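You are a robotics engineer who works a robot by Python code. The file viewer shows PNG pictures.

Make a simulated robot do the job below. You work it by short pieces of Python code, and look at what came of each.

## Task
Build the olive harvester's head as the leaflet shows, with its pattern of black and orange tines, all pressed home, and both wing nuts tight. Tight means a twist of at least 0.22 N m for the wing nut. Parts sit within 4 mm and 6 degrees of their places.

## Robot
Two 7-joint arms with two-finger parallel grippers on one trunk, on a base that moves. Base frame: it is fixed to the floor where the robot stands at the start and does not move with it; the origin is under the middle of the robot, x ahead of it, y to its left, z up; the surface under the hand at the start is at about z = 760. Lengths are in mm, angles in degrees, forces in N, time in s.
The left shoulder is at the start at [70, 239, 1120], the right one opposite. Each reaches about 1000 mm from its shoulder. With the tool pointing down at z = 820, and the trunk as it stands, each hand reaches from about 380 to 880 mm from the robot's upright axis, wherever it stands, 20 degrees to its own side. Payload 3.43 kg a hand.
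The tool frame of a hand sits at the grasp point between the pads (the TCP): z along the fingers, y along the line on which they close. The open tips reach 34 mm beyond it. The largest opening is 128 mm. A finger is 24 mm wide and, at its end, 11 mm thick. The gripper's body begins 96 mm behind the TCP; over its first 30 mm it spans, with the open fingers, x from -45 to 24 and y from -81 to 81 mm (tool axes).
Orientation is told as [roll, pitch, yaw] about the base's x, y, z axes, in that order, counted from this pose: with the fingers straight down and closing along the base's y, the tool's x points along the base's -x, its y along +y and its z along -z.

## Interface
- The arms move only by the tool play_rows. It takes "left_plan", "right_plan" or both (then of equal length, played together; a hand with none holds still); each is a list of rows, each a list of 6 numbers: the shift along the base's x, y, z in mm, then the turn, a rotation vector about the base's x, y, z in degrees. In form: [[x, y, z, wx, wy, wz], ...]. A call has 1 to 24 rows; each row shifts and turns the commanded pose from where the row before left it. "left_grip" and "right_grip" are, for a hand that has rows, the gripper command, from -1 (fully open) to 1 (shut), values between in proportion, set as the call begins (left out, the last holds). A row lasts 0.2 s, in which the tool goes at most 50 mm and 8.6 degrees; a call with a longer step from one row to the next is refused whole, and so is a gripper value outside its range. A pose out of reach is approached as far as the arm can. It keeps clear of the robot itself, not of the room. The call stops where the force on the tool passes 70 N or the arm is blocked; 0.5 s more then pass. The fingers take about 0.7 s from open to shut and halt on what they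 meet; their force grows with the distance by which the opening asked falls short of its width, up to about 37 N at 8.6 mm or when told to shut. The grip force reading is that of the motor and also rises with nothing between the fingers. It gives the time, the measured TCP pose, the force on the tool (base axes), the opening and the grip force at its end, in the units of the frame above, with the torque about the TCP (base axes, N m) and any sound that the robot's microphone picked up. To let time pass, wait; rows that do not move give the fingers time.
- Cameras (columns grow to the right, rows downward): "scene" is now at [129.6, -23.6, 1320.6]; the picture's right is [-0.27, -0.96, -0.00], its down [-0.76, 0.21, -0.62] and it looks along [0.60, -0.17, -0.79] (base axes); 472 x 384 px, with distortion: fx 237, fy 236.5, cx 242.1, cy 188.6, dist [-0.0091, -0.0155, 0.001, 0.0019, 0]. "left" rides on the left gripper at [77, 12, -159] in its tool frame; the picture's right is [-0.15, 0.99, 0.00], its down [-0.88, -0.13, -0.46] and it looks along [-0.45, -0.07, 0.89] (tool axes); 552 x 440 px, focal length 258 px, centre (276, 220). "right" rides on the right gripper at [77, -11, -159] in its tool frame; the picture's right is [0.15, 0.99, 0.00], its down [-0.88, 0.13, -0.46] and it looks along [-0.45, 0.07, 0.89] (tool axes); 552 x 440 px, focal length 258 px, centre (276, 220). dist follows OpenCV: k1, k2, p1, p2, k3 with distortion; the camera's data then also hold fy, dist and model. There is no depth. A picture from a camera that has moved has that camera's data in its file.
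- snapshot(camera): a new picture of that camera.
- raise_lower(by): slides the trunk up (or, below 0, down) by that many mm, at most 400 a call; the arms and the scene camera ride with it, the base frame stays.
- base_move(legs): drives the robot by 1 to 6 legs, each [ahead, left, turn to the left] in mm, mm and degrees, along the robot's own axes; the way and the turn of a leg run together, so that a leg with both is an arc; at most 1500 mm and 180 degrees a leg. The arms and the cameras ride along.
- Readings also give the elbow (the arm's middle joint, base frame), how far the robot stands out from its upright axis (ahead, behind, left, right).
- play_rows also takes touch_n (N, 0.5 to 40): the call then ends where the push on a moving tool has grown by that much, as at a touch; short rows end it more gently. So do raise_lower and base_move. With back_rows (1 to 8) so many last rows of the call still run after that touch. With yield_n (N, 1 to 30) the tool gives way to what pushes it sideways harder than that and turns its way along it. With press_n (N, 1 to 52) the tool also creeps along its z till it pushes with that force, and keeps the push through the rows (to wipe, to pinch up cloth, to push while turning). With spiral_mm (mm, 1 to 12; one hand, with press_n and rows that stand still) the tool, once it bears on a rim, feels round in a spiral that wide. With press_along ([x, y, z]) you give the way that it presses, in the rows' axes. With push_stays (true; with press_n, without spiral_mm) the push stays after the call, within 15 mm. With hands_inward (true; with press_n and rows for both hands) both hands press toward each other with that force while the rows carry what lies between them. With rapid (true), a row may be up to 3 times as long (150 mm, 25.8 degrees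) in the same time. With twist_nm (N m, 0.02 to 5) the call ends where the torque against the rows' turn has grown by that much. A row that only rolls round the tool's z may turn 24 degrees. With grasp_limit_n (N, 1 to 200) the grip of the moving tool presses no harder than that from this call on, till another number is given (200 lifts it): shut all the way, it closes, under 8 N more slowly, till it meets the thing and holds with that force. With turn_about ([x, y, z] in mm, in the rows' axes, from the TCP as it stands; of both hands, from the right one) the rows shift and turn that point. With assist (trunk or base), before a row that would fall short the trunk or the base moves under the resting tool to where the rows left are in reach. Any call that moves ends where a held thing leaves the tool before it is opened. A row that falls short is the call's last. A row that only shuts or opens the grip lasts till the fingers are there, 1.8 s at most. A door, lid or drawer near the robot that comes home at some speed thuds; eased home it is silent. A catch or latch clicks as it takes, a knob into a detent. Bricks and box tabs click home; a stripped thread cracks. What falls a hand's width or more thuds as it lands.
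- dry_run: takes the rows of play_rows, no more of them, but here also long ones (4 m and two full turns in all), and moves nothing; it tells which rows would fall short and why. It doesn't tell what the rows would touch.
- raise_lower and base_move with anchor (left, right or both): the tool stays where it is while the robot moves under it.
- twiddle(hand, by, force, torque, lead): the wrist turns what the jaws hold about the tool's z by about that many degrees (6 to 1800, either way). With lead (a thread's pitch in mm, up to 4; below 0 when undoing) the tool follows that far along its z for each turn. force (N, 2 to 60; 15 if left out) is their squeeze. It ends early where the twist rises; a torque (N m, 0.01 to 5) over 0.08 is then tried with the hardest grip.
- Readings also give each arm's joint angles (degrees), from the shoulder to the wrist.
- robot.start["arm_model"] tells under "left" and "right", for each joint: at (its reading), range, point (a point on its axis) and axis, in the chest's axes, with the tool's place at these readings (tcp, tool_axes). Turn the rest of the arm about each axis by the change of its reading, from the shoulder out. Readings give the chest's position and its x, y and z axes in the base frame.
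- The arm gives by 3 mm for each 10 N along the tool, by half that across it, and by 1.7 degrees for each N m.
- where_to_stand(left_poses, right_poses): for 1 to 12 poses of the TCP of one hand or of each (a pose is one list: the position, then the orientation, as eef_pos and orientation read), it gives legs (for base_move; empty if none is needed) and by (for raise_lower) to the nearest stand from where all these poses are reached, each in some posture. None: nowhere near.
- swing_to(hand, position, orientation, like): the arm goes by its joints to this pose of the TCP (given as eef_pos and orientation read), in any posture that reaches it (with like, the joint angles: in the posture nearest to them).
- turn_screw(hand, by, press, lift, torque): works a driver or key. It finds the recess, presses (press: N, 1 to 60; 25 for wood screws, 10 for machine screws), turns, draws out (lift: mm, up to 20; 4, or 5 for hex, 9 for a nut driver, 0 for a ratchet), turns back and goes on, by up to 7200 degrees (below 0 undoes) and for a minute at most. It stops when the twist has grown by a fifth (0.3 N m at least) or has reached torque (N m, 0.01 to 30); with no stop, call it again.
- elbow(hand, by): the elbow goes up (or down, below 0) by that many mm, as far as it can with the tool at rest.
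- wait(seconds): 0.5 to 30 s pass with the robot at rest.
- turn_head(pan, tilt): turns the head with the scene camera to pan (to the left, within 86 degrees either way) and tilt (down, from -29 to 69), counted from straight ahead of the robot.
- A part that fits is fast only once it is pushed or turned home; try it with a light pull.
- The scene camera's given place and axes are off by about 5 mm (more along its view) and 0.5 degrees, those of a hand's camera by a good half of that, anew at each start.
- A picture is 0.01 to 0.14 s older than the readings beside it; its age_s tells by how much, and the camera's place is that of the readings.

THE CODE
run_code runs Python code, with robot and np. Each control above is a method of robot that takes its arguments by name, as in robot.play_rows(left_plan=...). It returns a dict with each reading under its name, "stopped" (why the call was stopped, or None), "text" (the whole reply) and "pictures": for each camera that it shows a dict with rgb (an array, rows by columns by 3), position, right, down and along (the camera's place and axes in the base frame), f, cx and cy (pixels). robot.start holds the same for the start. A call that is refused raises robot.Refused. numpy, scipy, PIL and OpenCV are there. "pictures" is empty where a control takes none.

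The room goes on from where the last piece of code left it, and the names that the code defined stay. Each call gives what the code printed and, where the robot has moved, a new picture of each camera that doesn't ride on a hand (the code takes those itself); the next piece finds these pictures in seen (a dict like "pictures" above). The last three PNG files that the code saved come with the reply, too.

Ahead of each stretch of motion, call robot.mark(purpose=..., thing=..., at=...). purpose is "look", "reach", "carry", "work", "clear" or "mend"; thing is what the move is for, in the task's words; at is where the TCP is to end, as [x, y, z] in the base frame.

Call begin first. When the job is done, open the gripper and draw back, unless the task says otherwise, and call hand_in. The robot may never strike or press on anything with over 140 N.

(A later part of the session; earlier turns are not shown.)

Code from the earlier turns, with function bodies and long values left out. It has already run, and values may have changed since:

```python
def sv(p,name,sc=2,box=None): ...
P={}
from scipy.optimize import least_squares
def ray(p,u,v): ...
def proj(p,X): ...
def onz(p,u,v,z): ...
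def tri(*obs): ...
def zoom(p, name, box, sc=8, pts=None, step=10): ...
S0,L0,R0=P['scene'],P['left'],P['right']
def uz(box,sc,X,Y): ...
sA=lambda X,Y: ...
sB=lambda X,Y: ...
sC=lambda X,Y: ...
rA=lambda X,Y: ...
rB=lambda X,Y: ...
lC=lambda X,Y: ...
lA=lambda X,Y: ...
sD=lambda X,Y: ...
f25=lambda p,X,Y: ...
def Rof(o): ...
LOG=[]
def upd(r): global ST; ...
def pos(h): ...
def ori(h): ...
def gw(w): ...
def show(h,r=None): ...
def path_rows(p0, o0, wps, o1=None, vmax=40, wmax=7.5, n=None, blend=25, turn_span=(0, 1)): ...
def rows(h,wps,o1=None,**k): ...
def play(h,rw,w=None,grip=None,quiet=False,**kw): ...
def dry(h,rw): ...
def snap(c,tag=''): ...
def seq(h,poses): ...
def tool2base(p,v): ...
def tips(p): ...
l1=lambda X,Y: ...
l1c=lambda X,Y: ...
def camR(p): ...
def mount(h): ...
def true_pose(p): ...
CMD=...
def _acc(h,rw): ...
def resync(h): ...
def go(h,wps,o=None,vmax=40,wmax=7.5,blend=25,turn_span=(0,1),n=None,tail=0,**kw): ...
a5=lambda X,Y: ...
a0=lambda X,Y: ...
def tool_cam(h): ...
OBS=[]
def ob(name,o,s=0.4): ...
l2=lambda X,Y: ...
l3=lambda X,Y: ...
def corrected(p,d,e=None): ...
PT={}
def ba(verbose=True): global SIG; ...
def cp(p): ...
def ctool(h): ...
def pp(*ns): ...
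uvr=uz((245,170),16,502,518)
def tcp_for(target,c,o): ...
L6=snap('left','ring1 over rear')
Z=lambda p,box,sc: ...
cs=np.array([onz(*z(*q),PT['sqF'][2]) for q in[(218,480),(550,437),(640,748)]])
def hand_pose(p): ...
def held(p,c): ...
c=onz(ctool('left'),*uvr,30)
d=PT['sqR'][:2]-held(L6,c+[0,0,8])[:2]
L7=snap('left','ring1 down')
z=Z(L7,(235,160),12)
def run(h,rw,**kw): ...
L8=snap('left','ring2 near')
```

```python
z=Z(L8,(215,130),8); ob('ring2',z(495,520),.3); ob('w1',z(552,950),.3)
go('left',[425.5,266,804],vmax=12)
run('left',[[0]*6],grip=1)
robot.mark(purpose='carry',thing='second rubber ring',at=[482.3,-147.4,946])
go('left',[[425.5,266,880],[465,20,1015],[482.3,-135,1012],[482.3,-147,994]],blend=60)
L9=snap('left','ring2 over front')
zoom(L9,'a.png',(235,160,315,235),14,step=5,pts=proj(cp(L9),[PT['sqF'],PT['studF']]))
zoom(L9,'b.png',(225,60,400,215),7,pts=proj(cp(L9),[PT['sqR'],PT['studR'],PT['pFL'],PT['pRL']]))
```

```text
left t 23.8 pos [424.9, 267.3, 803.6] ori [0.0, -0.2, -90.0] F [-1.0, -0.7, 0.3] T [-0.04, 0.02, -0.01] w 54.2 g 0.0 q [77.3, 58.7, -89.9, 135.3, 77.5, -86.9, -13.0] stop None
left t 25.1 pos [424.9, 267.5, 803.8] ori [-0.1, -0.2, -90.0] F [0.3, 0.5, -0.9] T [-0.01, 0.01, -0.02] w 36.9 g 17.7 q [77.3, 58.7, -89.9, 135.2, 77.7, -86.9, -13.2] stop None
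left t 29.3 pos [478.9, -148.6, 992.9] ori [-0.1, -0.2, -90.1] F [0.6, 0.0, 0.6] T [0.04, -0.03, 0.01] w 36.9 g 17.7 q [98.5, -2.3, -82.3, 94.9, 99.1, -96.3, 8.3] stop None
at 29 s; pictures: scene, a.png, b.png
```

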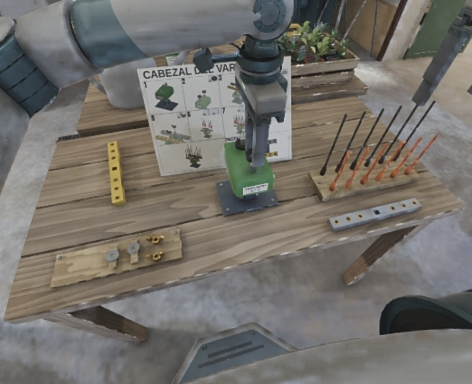

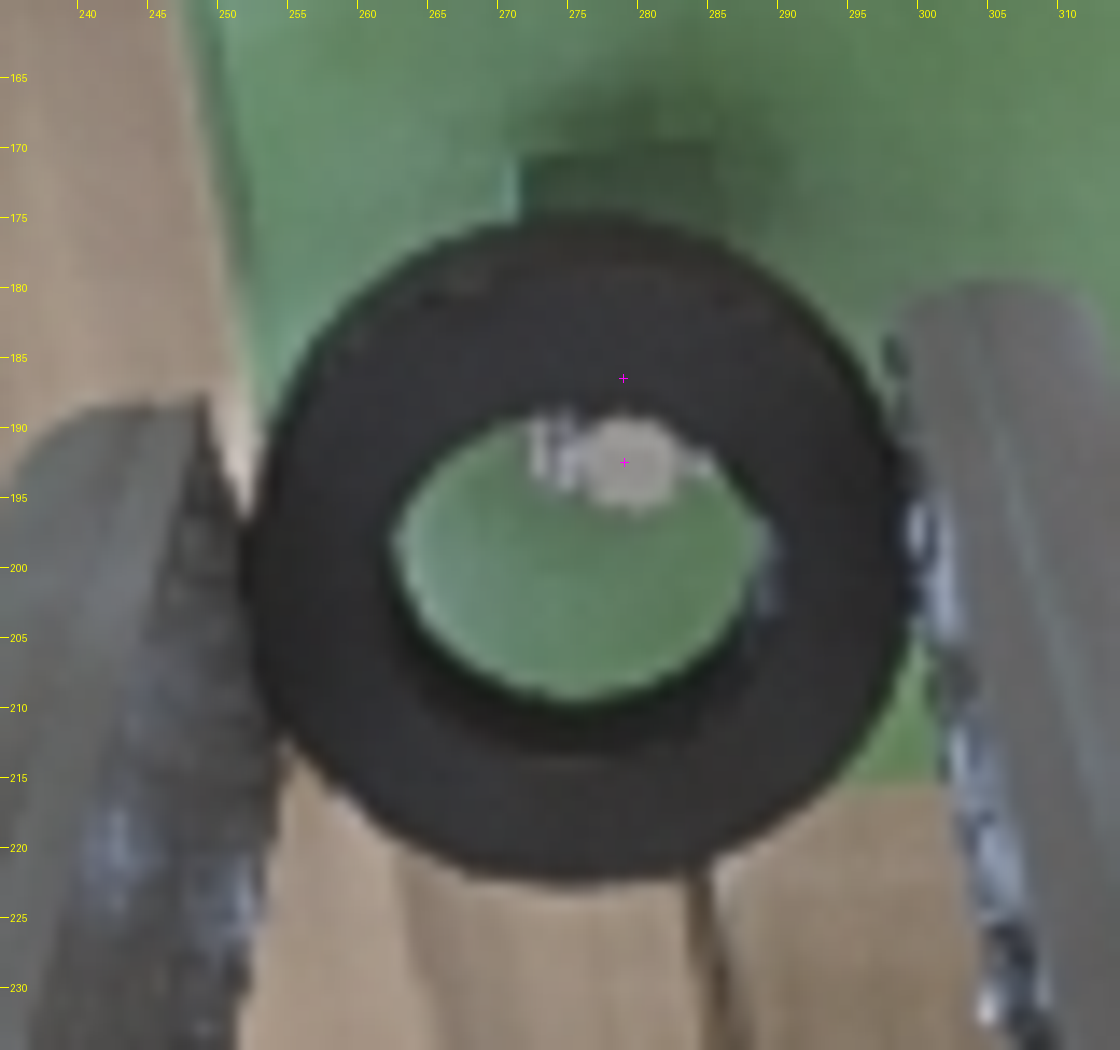

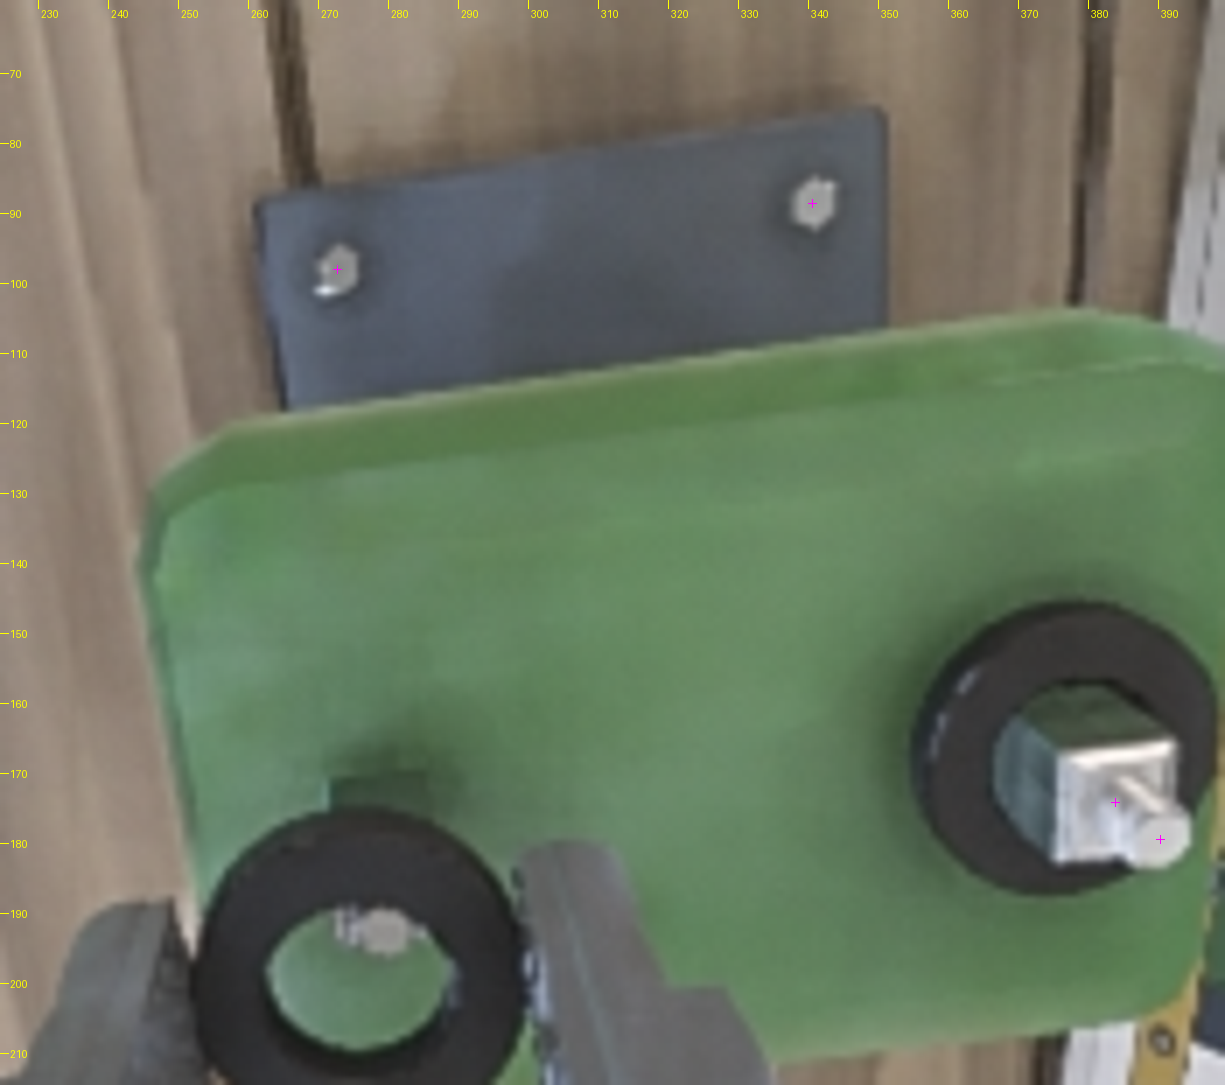

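```python
z=Z(L9,(235,160),14); ob('studF',z(631,461),.3); uvr=z(572,581)[1:]
z=Z(L9,(225,60),7); ob('pFL',z(338,270),.3); ob('pRL',z(815,202),.3); ob('studR',z(1159,838),.3); ob('sqR',z(1116,802),.4)
ba(False); pp('sqF','sqR')
c=onz(ctool('left'),*uvr,28.5); d=PT['sqF'][:2]-held(L9,c+[0,0,8])[:2]; print(c,d,hand_pose(L9)[0],CMD['left'])
run('left',[[d[0]*.25,d[1]*.25,-5,0,0,0],[d[0]*.25,d[1]*.25,-5,0,0,0],[0,0,-4,0,0,0]])
L10=snap('left','ring2 round stud')
zoom(L10,'a.png',(235,160,315,235),14,step=5,pts=proj(cp(L10),[PT['sqF'],PT['studF']]))
print(PT['sqF'][:2]-held(L10,c+[0,0,8])[:2])
```

```text
sqF [ 482.5 -147.4  936.7] [0.5 0.8 1.7]
sqR [ 572.4 -149.1  936.8] [0.4 0.8 1.7]
[-0.25 -0.29 28.5 ] [3.5 1.7] [ 479.41 -148.75  992.62] [array([ 482.3, -147. ,  994. ]), array([  0.,   0., -90.])]
left t 30.2 pos [483.5, -146.4, 979.2] ori [-0.2, -0.2, -90.0] F [-0.1, 0.3, 0.3] T [0.0, 0.02, 0.03] w 36.9 g 17.8 q [98.0, -1.9, -83.9, 95.0, 98.5, -94.8, 7.9] stop None
[-0.11 -0.28]
at 30 s; pictures: scene, a.png
```

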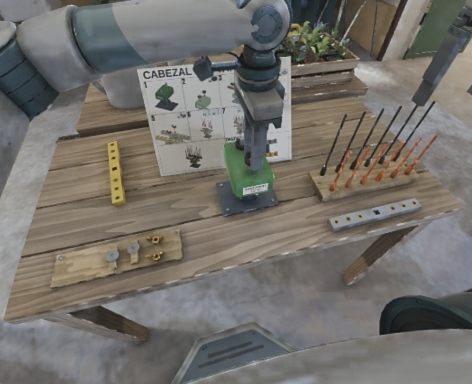

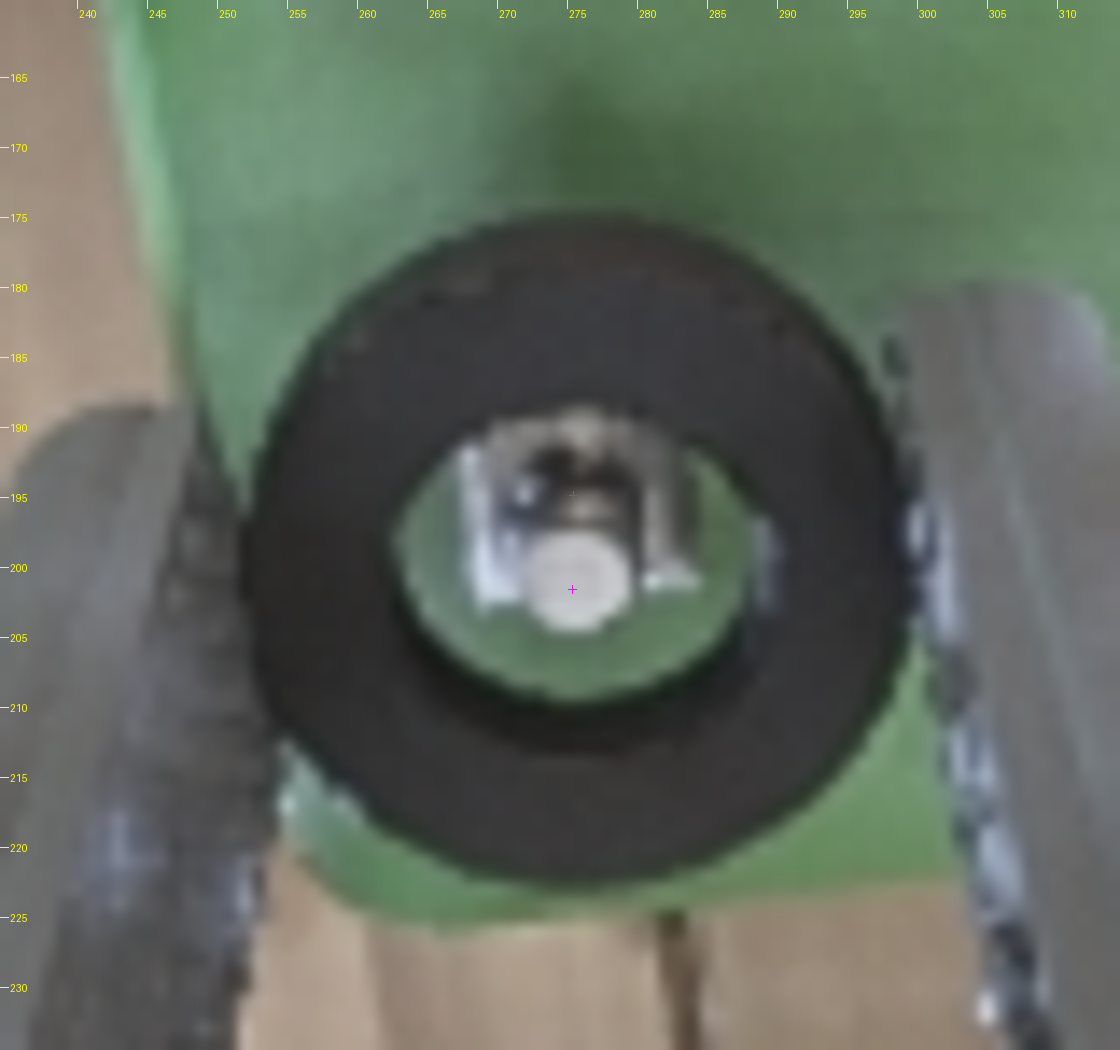

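```python
z=Z(L10,(235,160),14); ob('studF',z(577,581),.3)
r=run('left',[[0,0,-4,0,0,0]]*10,touch_n=3)
robot.mark(purpose='clear',thing='second rubber ring',at=[484,-146,960])
run('left',[[0]*6],w=54)
L11=snap('left','ring2 placed'); sv(L11,'a.png',5,(200,130,440,270))
S1=snap('scene','s1')
def toolpts(h,v): return pos(h)+np.array(v,float)@Rof(ori(h)).T
box=[[x,y,zz] for x in(-45,24) for y in(-81,81) for zz in(-96,-126)]
zoom(S1,'b.png',(200,20,330,190),7,pts=proj(cp(S1),toolpts('left',box)))
bx=P['left']['tcp']+np.array(box,float)@Rof(P['left']['ori']).T
zoom(S0,'c.png',(90,0,240,100),7,pts=proj(cp(S0),bx))
```

```text
left t 32.6 pos [482.8, -145.1, 950.1] ori [-0.1, -0.2, -90.0] F [-0.8, -1.1, -0.9] T [-0.02, 0.04, -0.04] w 36.9 g 16.8 q [95.5, -1.6, -85.7, 96.2, 95.9, -93.2, 8.3] stop stopped in row 10 (left hand): the force on the tool changed by as much as was asked; the commanded pose now lies on the row's line, as far along as the tool got
   >> ["stopped in row 10 (left hand): the force on the tool changed by as much as was asked; the commanded pose now lies on the row's line, as far along as the tool got"]
left t 33.1 pos [483.3, -144.6, 950.2] ori [-0.2, -0.2, -90.0] F [-0.4, 0.3, -0.3] T [-0.01, 0.01, 0.01] w 54.0 g 0.0 q [95.5, -1.6, -85.7, 96.1, 95.9, -93.3, 8.2] stop None
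at 33 s; pictures: scene, a.png, b.png, c.png
```

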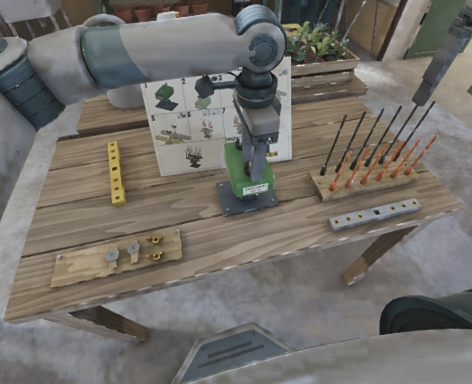

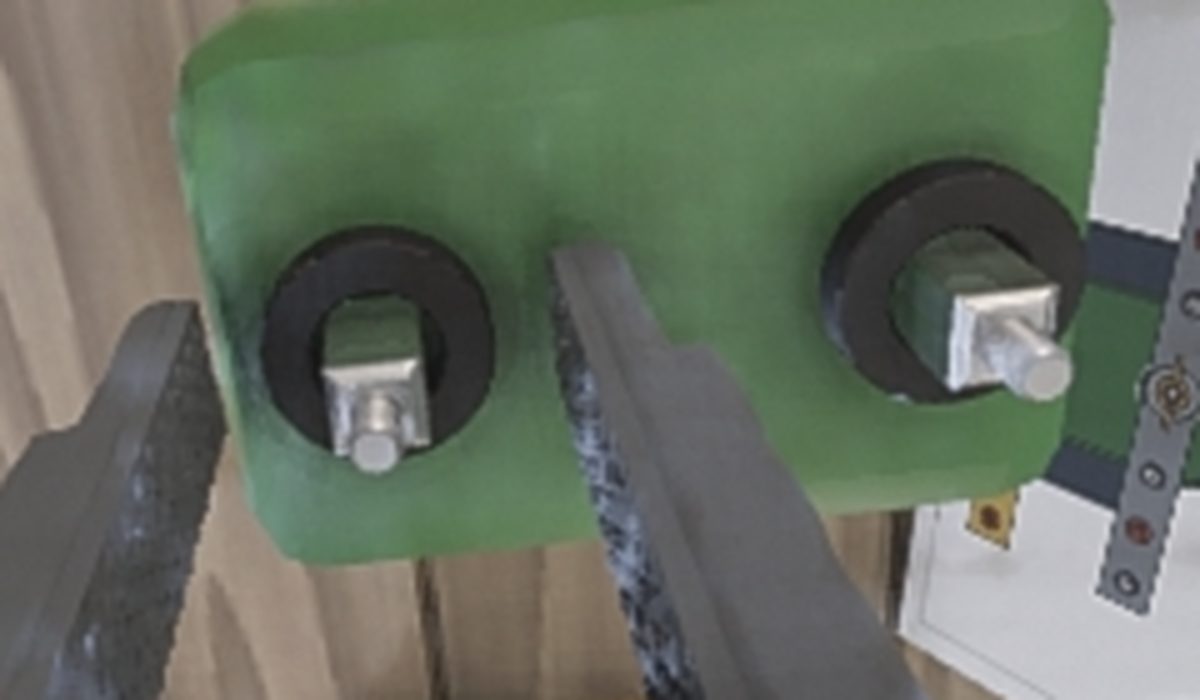

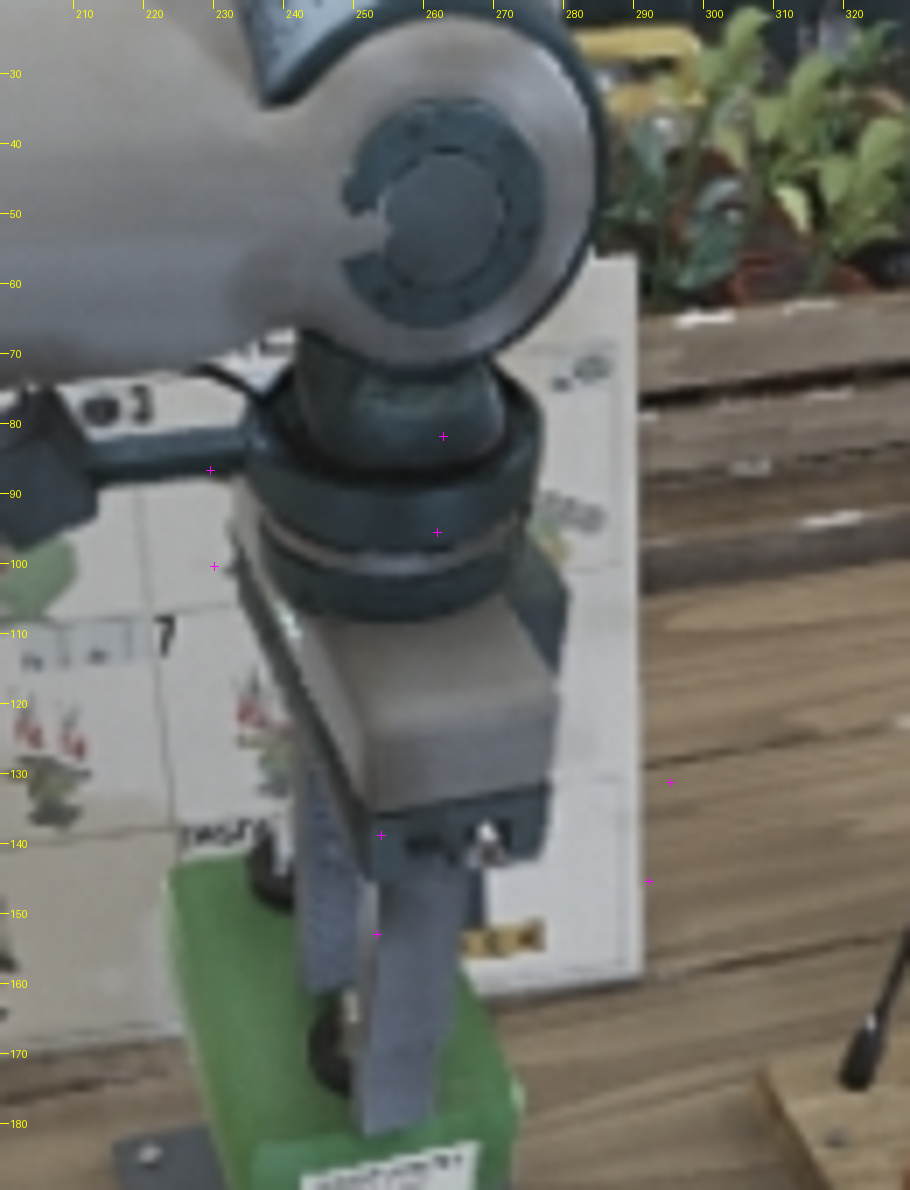

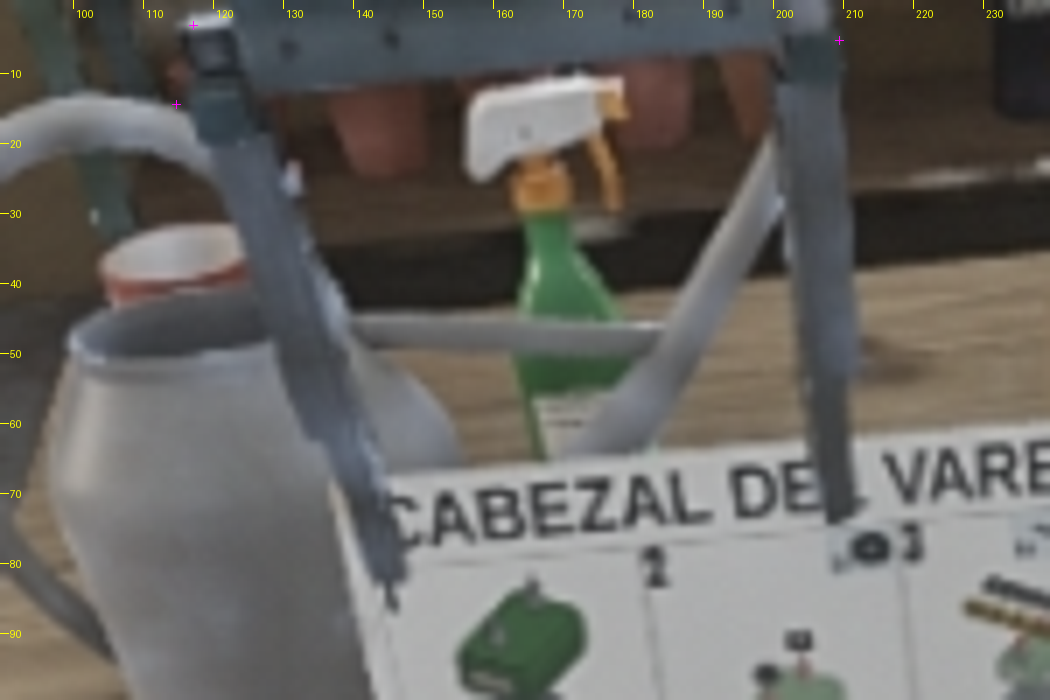

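```python
def go2(L,Rr,extra={},vmax=40):
    # L, Rr: dicts with wps, o, w, blend, turn_span
    f=lambda h,a,n=None:path_rows(*CMD[h],a['wps'],a.get('o'),vmax=vmax,blend=a.get('blend',40),turn_span=a.get('turn_span',(0,1)),n=n)
    n=max(len(f('left',L)),len(f('right',Rr))); assert n<=24,n
    a,b=f('left',L,n),f('right',Rr,n); kw={}
    if 'w' in L: kw['left_grip']=gw(L['w'])
    if 'w' in Rr: kw['right_grip']=gw(Rr['w'])
    d=robot.dry_run(left_plan=a,right_plan=b)['text']
    if 'every row is in reach' not in d: print(d); return
    r=upd(robot.play_rows(left_plan=a,right_plan=b,**kw,**extra)); LOG.append(r['text'])
    if r['stopped']: resync('left');resync('right')
    else: _acc('left',a);_acc('right',b)
    show('left');show('right'); return r
z=Z(L11,(200,130),5); ob('studF',z(374,451),.3); ob('studR',z(1044,373),.3)
robot.mark(purpose='reach',thing='grey bar and yellow bar',at=[363.5,-465,865])
go2(dict(wps=[[484,-146,1000],[620,130,1000],[717.5,223,900],[717.5,223,865]],o=[0,0,6.5],w=56,turn_span=(.1,.9)),
    dict(wps=[[363.5,-465,1030],[363.5,-465,865]],o=[0,0,89],w=56,turn_span=(0,.75)))
L12=snap('left','yellow pre'); R1=snap('right','grey pre')
sv(L12,'a.png',2.5); sv(R1,'b.png',2.5)
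```

```text
left t 37.3 pos [717.0, 223.4, 865.8] ori [0.1, 0.0, 6.5] F [0.7, 0.3, -0.2] T [0.01, -0.04, 0.03] w 56.1 g 0.0 q [89.2, 31.7, -91.1, 76.5, 89.6, -88.3, 51.3] stop None
right t 37.3 pos [363.2, -464.9, 865.1] ori [0.0, -0.3, 88.8] F [-0.7, -0.3, -0.4] T [-0.02, 0.02, 0.02] w 55.6 g 0.1 q [-10.0, 80.4, 13.9, 134.2, 85.8, -99.0, -47.1] stop None
at 37 s; pictures: scene, a.png, b.png
```

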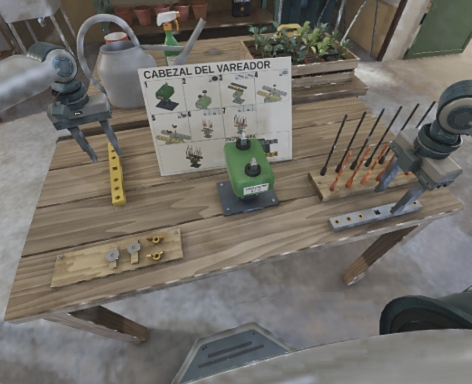

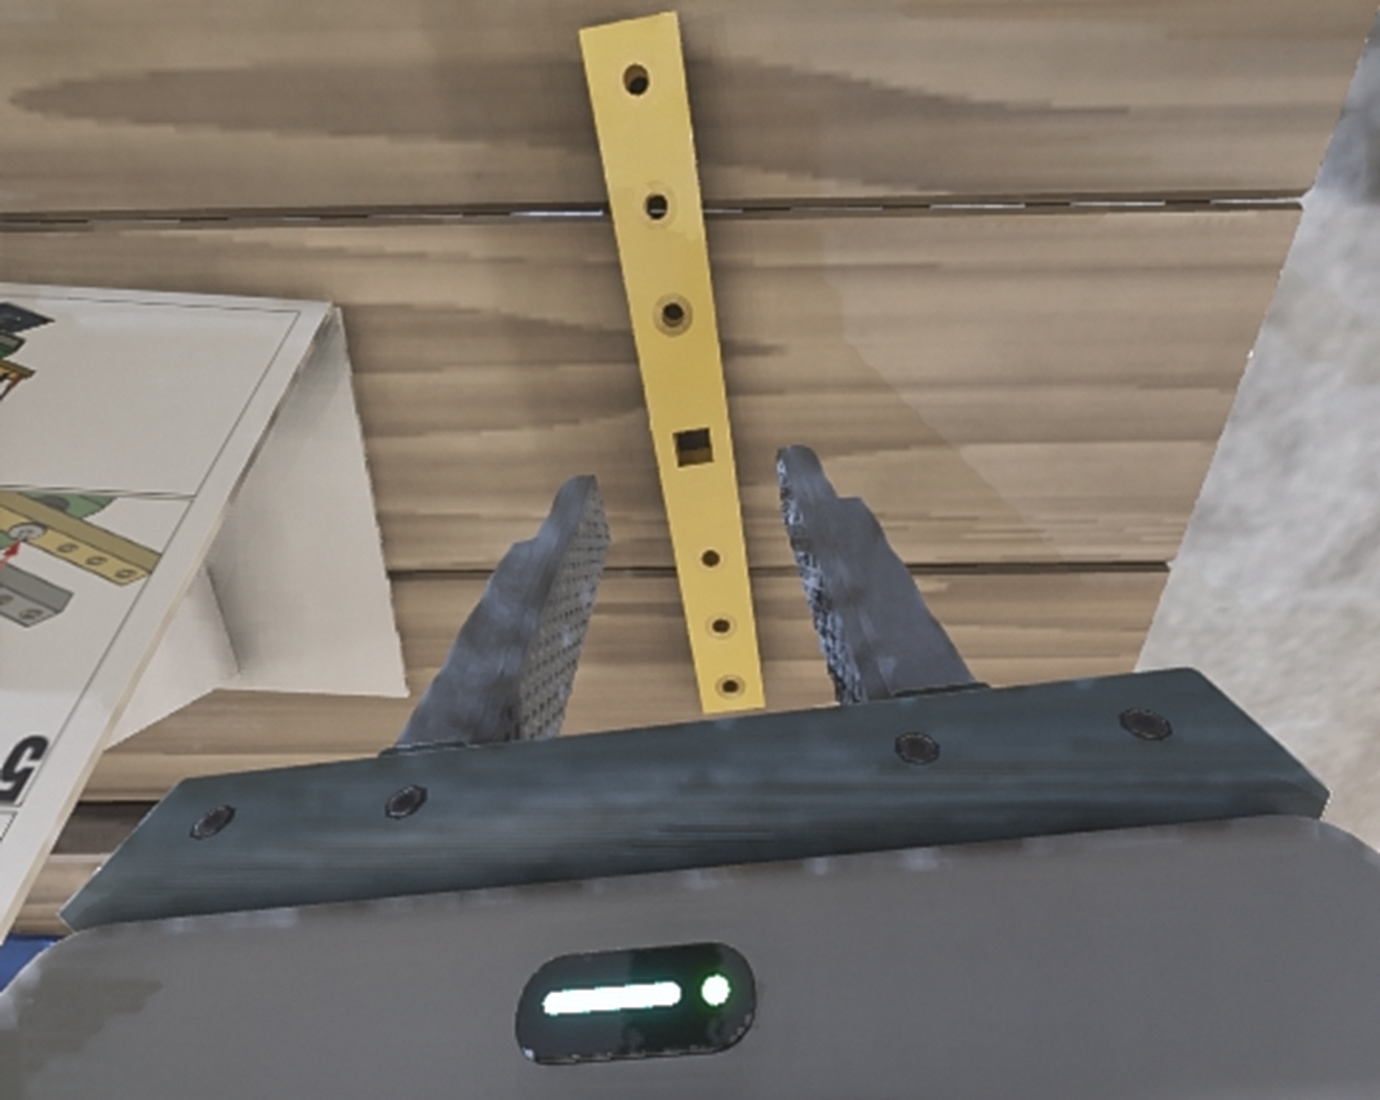

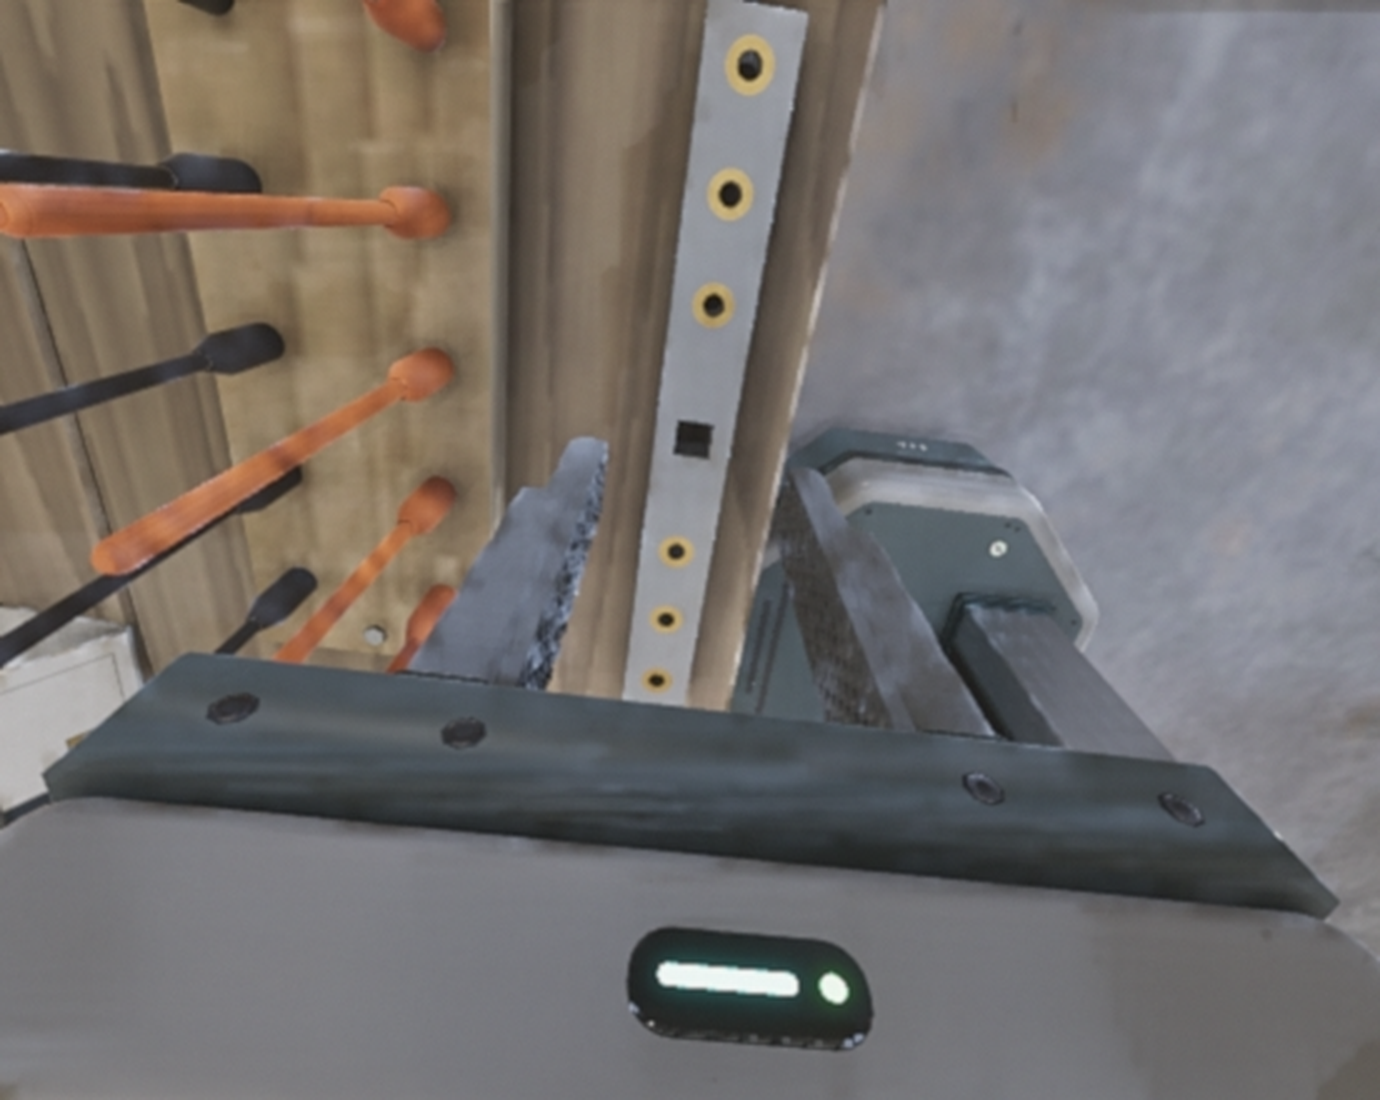

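```python
from scipy.ndimage import map_coordinates, gaussian_filter
def fit_circle(q,X0,r0,pol=1,band=2.0,chan=None,iters=3,angs=None,normal=None):
    # q: camera dict with rgb; circle lying level at X0[2]; pol=+1: brighter outside
    im=q['rgb'].astype(float); g=im.mean(2) if chan is None else im@np.array(chan,float)
    c=np.array(X0,float).copy(); r=r0
    A=np.radians(np.arange(0,360,7.5) if angs is None else angs); U=np.stack([np.cos(A),np.sin(A),0*A],1)
    for it in range(iters):
        b=band if it==0 else band*.7
        rs=np.linspace(r-b,r+b,41); pts=[];ws=[]
        for u in U:
            uv=proj(q,c+rs[:,None]*u); v=gaussian_filter(map_coordinates(g,[uv[:,1],uv[:,0]],order=1,mode='nearest'),2,mode='nearest')
            d=np.gradient(v)*(pol if pol else 1); d=np.abs(d) if not pol else d
            k=d.argmax(); w=np.clip(d-d[k]*.5,0,None)
            if d[k]>0 and 0<k<40: pts.append((c+(w@rs/w.sum())*u)[:2]); ws.append(d[k])
        pts=np.array(pts); ws=np.array(ws); ws=np.sqrt(np.minimum(ws/np.median(ws),1))
        s=least_squares(lambda x:ws*(np.linalg.norm(pts-x[:2],axis=1)-x[2]),[c[0],c[1],r],loss='soft_l1',f_scale=.2)
        c[:2]=s.x[:2]; r=s.x[2]
    return c,r,float(np.sqrt(np.mean(s.fun**2))),len(pts)
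def ob_circ(name,p,r0,pol=1,s=.25,X0=None,**k):
    q=cp(p); X=PT[name] if X0 is None else X0; c,r,e,n=fit_circle(q,X,r0,pol,**k); uv=proj(q,c)
    print(name,'shift',(c-X)[:2],'r %.2f e %.2f n %d'%(r,e,n)); OBS.append((name,p,uv[0],uv[1],s)); return uv
u1=[ob_circ('y%d'%i,L12,4.,1,band=2.5) for i in(0,1,2,4,5)]
u2=[ob_circ('g%d'%i,R1,7.5,1,band=3,chan=[-1,0,1]) for i in(0,1,2,4,5,6)]
zoom(L12,'a.png',(225,15,315,285),5,pts=u1+[proj(cp(L12),PT['y3'])])
zoom(R1,'b.png',(240,5,330,285),5,pts=u2+[proj(cp(R1),PT['g3'])])
zoom(R1,'c.png',(0,50,200,275),6,pts=proj(cp(R1),[PT['rackS'],PT['ot2'],PT['ot4']]))
```

```text
y0 shift [0.64 1.42] r 3.94 e 0.08 n 48
y1 shift [1.17 1.77] r 3.70 e 0.15 n 48
y2 shift [0.84 1.49] r 3.98 e 0.17 n 48
y4 shift [0.79 1.75] r 3.82 e 0.18 n 48
y5 shift [1.28 1.78] r 3.77 e 0.19 n 48
g0 shift [2.23 0.36] r 7.35 e 0.11 n 48
g1 shift [1.96 0.14] r 7.37 e 0.08 n 48
g2 shift [2.07 0.59] r 7.42 e 0.08 n 48
g4 shift [1.93 0.53] r 7.35 e 0.04 n 48
g5 shift [1.57 0.44] r 7.40 e 0.04 n 48
g6 shift [1.47 0.35] r 7.39 e 0.04 n 48
at 37 s; pictures: a.png, b.png, c.png
```

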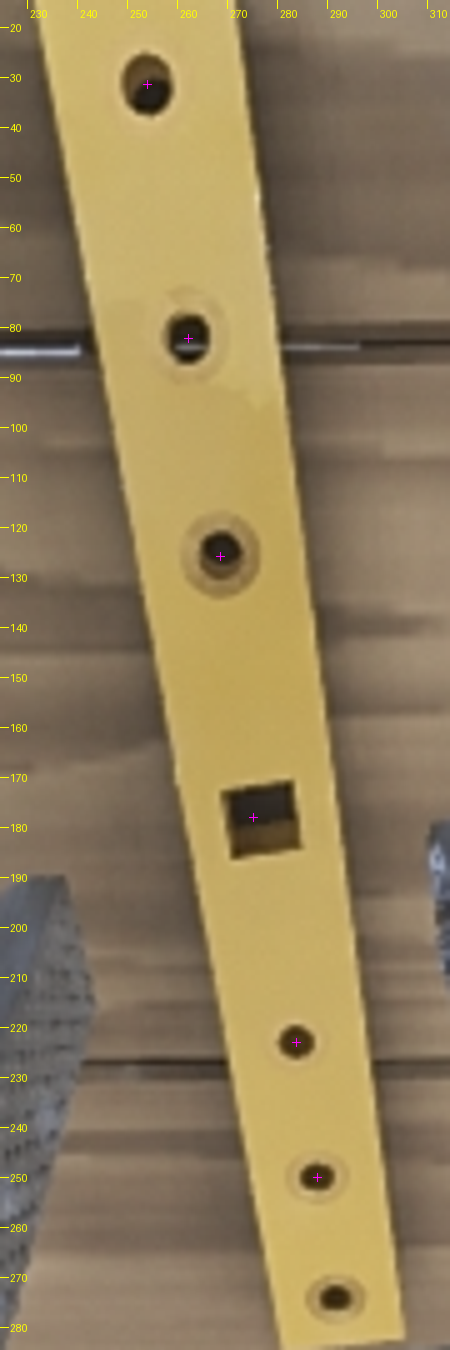

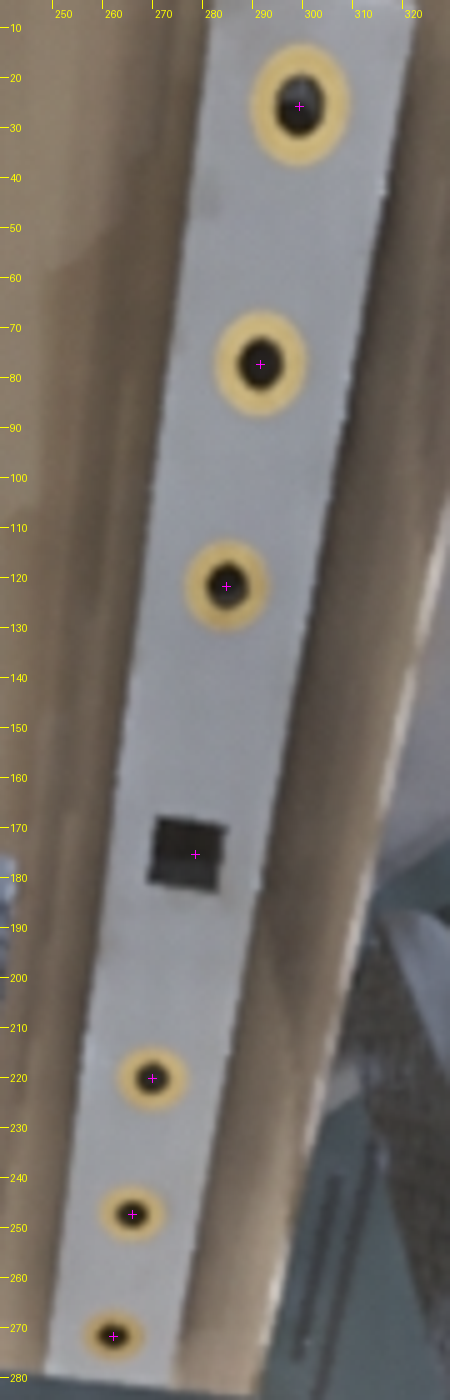

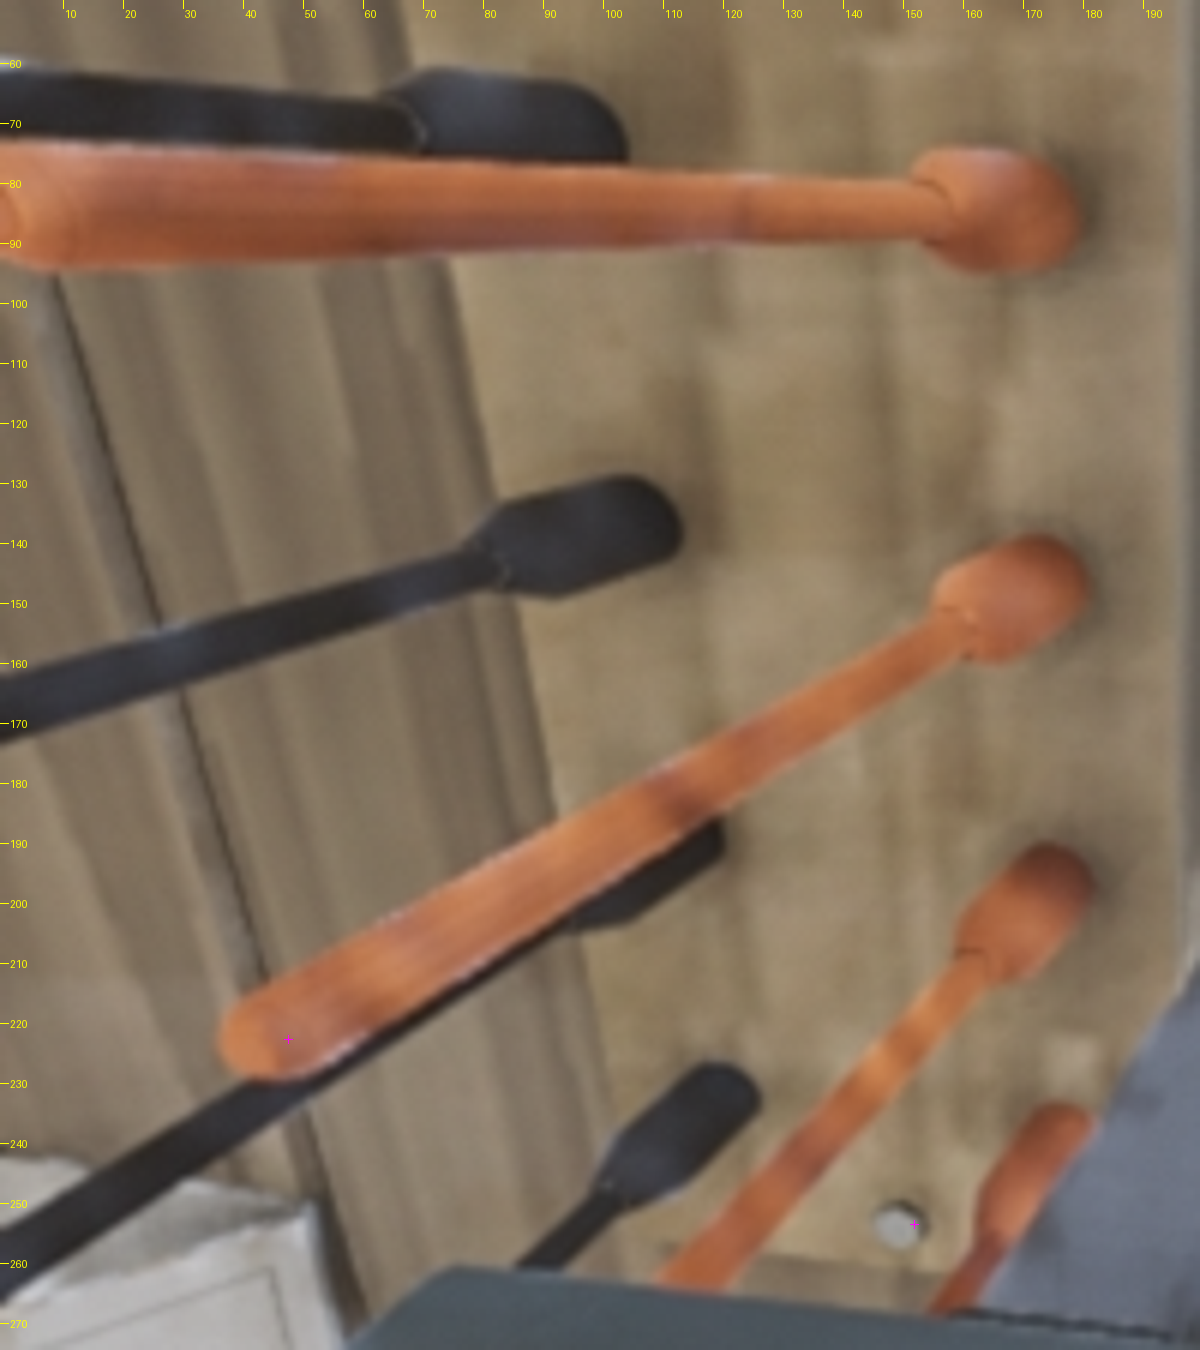

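```python
z=Z(L12,(225,15),5); ob('y3',z(261.5,819.5),.3)
z=Z(R1,(240,5),5); ob('g3',z(188,854),.3)
z=Z(R1,(0,50),6); ob('rackS',z(898,1227),.3); ob('ot2',z(262,1037),1.)
ba(); pp('y0','y3','y5','g0','g3','g6','sqF','sqR')
ay=np.degrees(np.arctan2(*(PT['y5']-PT['y0'])[[1,0]])); ag=np.degrees(np.arctan2(*(PT['g0']-PT['g6'])[[1,0]])); print(ay,ag)
print(hand_pose(L12)[0],CMD['left'],hand_pose(R1)[0],CMD['right'])
```

```text
rms 0.35975784264716737 {'left': array([ 1.3 , -0.62, -0.49,  0.03, -0.25, -0.09]), 'right': array([ 0.04,  2.  ,  0.96, -0.23, -0.01,  0.09]), 'scene': array([ 0.36, -1.1 ,  3.56, -0.38,  0.08, -0.21])} sig [0.4  0.85 1.31 0.1  0.09 0.08 1.01 1.11 1.39 0.14 0.15 0.12 1.69 2.3  1.39 0.21 0.15 0.11]
y0 [598.7 210.3 780.3] [0.5 0.5 1.5]
y3 [718.  224.2 780.3] [0.6 0.6 1.5]
y5 [802.6 234.1 780.3] [0.8 0.7 1.5]
g0 [ 366.  -344.   780.3] [0.6 0.7 1.5]
g3 [ 363.8 -464.1  780.3] [0.7 0.7 1.5]
g6 [ 361.9 -583.6  780.3] [0.8 0.9 1.5]
sqF [ 482.6 -146.8  937. ] [0.4 0.6 1.6]
sqR [ 572.4 -148.5  937.1] [0.4 0.6 1.6]
6.666604864544861 89.02205188306675
[717.52 223.27 866.75] [array([717.5, 223. , 865. ]), array([0. , 0. , 6.5])] [ 364.1  -465.53  865.22] [array([ 363.5, -465. ,  865. ]), array([ 0.,  0., 89.])]
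at 37 s; pictures: none, as the robot has not moved
```

```python
go2(dict(wps=[[718.2,224,799]],o=[0,0,6.65]),dict(wps=[[363.5,-464,799]],o=[0,0,89]),vmax=22)
r=upd(robot.play_rows(left_plan=[[0]*6],right_plan=[[0]*6],left_grip=1,right_grip=1,grasp_limit_n=200)); show('left');show('right')
L13=snap('left','yellow held'); R2=snap('right','grey held')
sv(L13,'a.png',2.5); sv(R2,'b.png',2.5)
```

```text
left t 39.6 pos [716.5, 224.7, 800.4] ori [0.1, 0.0, 6.5] F [-0.2, 0.6, -0.1] T [-0.01, -0.01, -0.02] w 56.1 g 0.0 q [84.3, 31.2, -93.1, 74.9, 86.7, -82.8, 50.5] stop None
right t 39.6 pos [361.5, -463.4, 800.5] ori [0.0, -0.3, 88.8] F [-0.6, -0.3, -0.5] T [-0.02, 0.01, 0.01] w 55.6 g 0.0 q [-13.0, 77.0, 6.5, 132.9, 76.2, -93.3, -48.7] stop None
left t 40.9 pos [716.9, 224.7, 800.5] ori [0.3, 0.0, 6.6] F [0.3, -1.4, 2.1] T [0.03, -0.08, -0.02] w 30.0 g 37.1 q [84.3, 31.0, -93.2, 74.6, 86.6, -82.9, 50.4] stop None
right t 40.9 pos [361.1, -463.5, 800.5] ori [-0.2, -0.3, 89.0] F [-1.1, 0.2, 3.4] T [0.04, 0.14, -0.05] w 29.7 g 36.8 q [-13.5, 76.9, 7.0, 133.0, 76.0, -93.3, -48.7] stop None
at 41 s; pictures: scene, a.png, b.png
```

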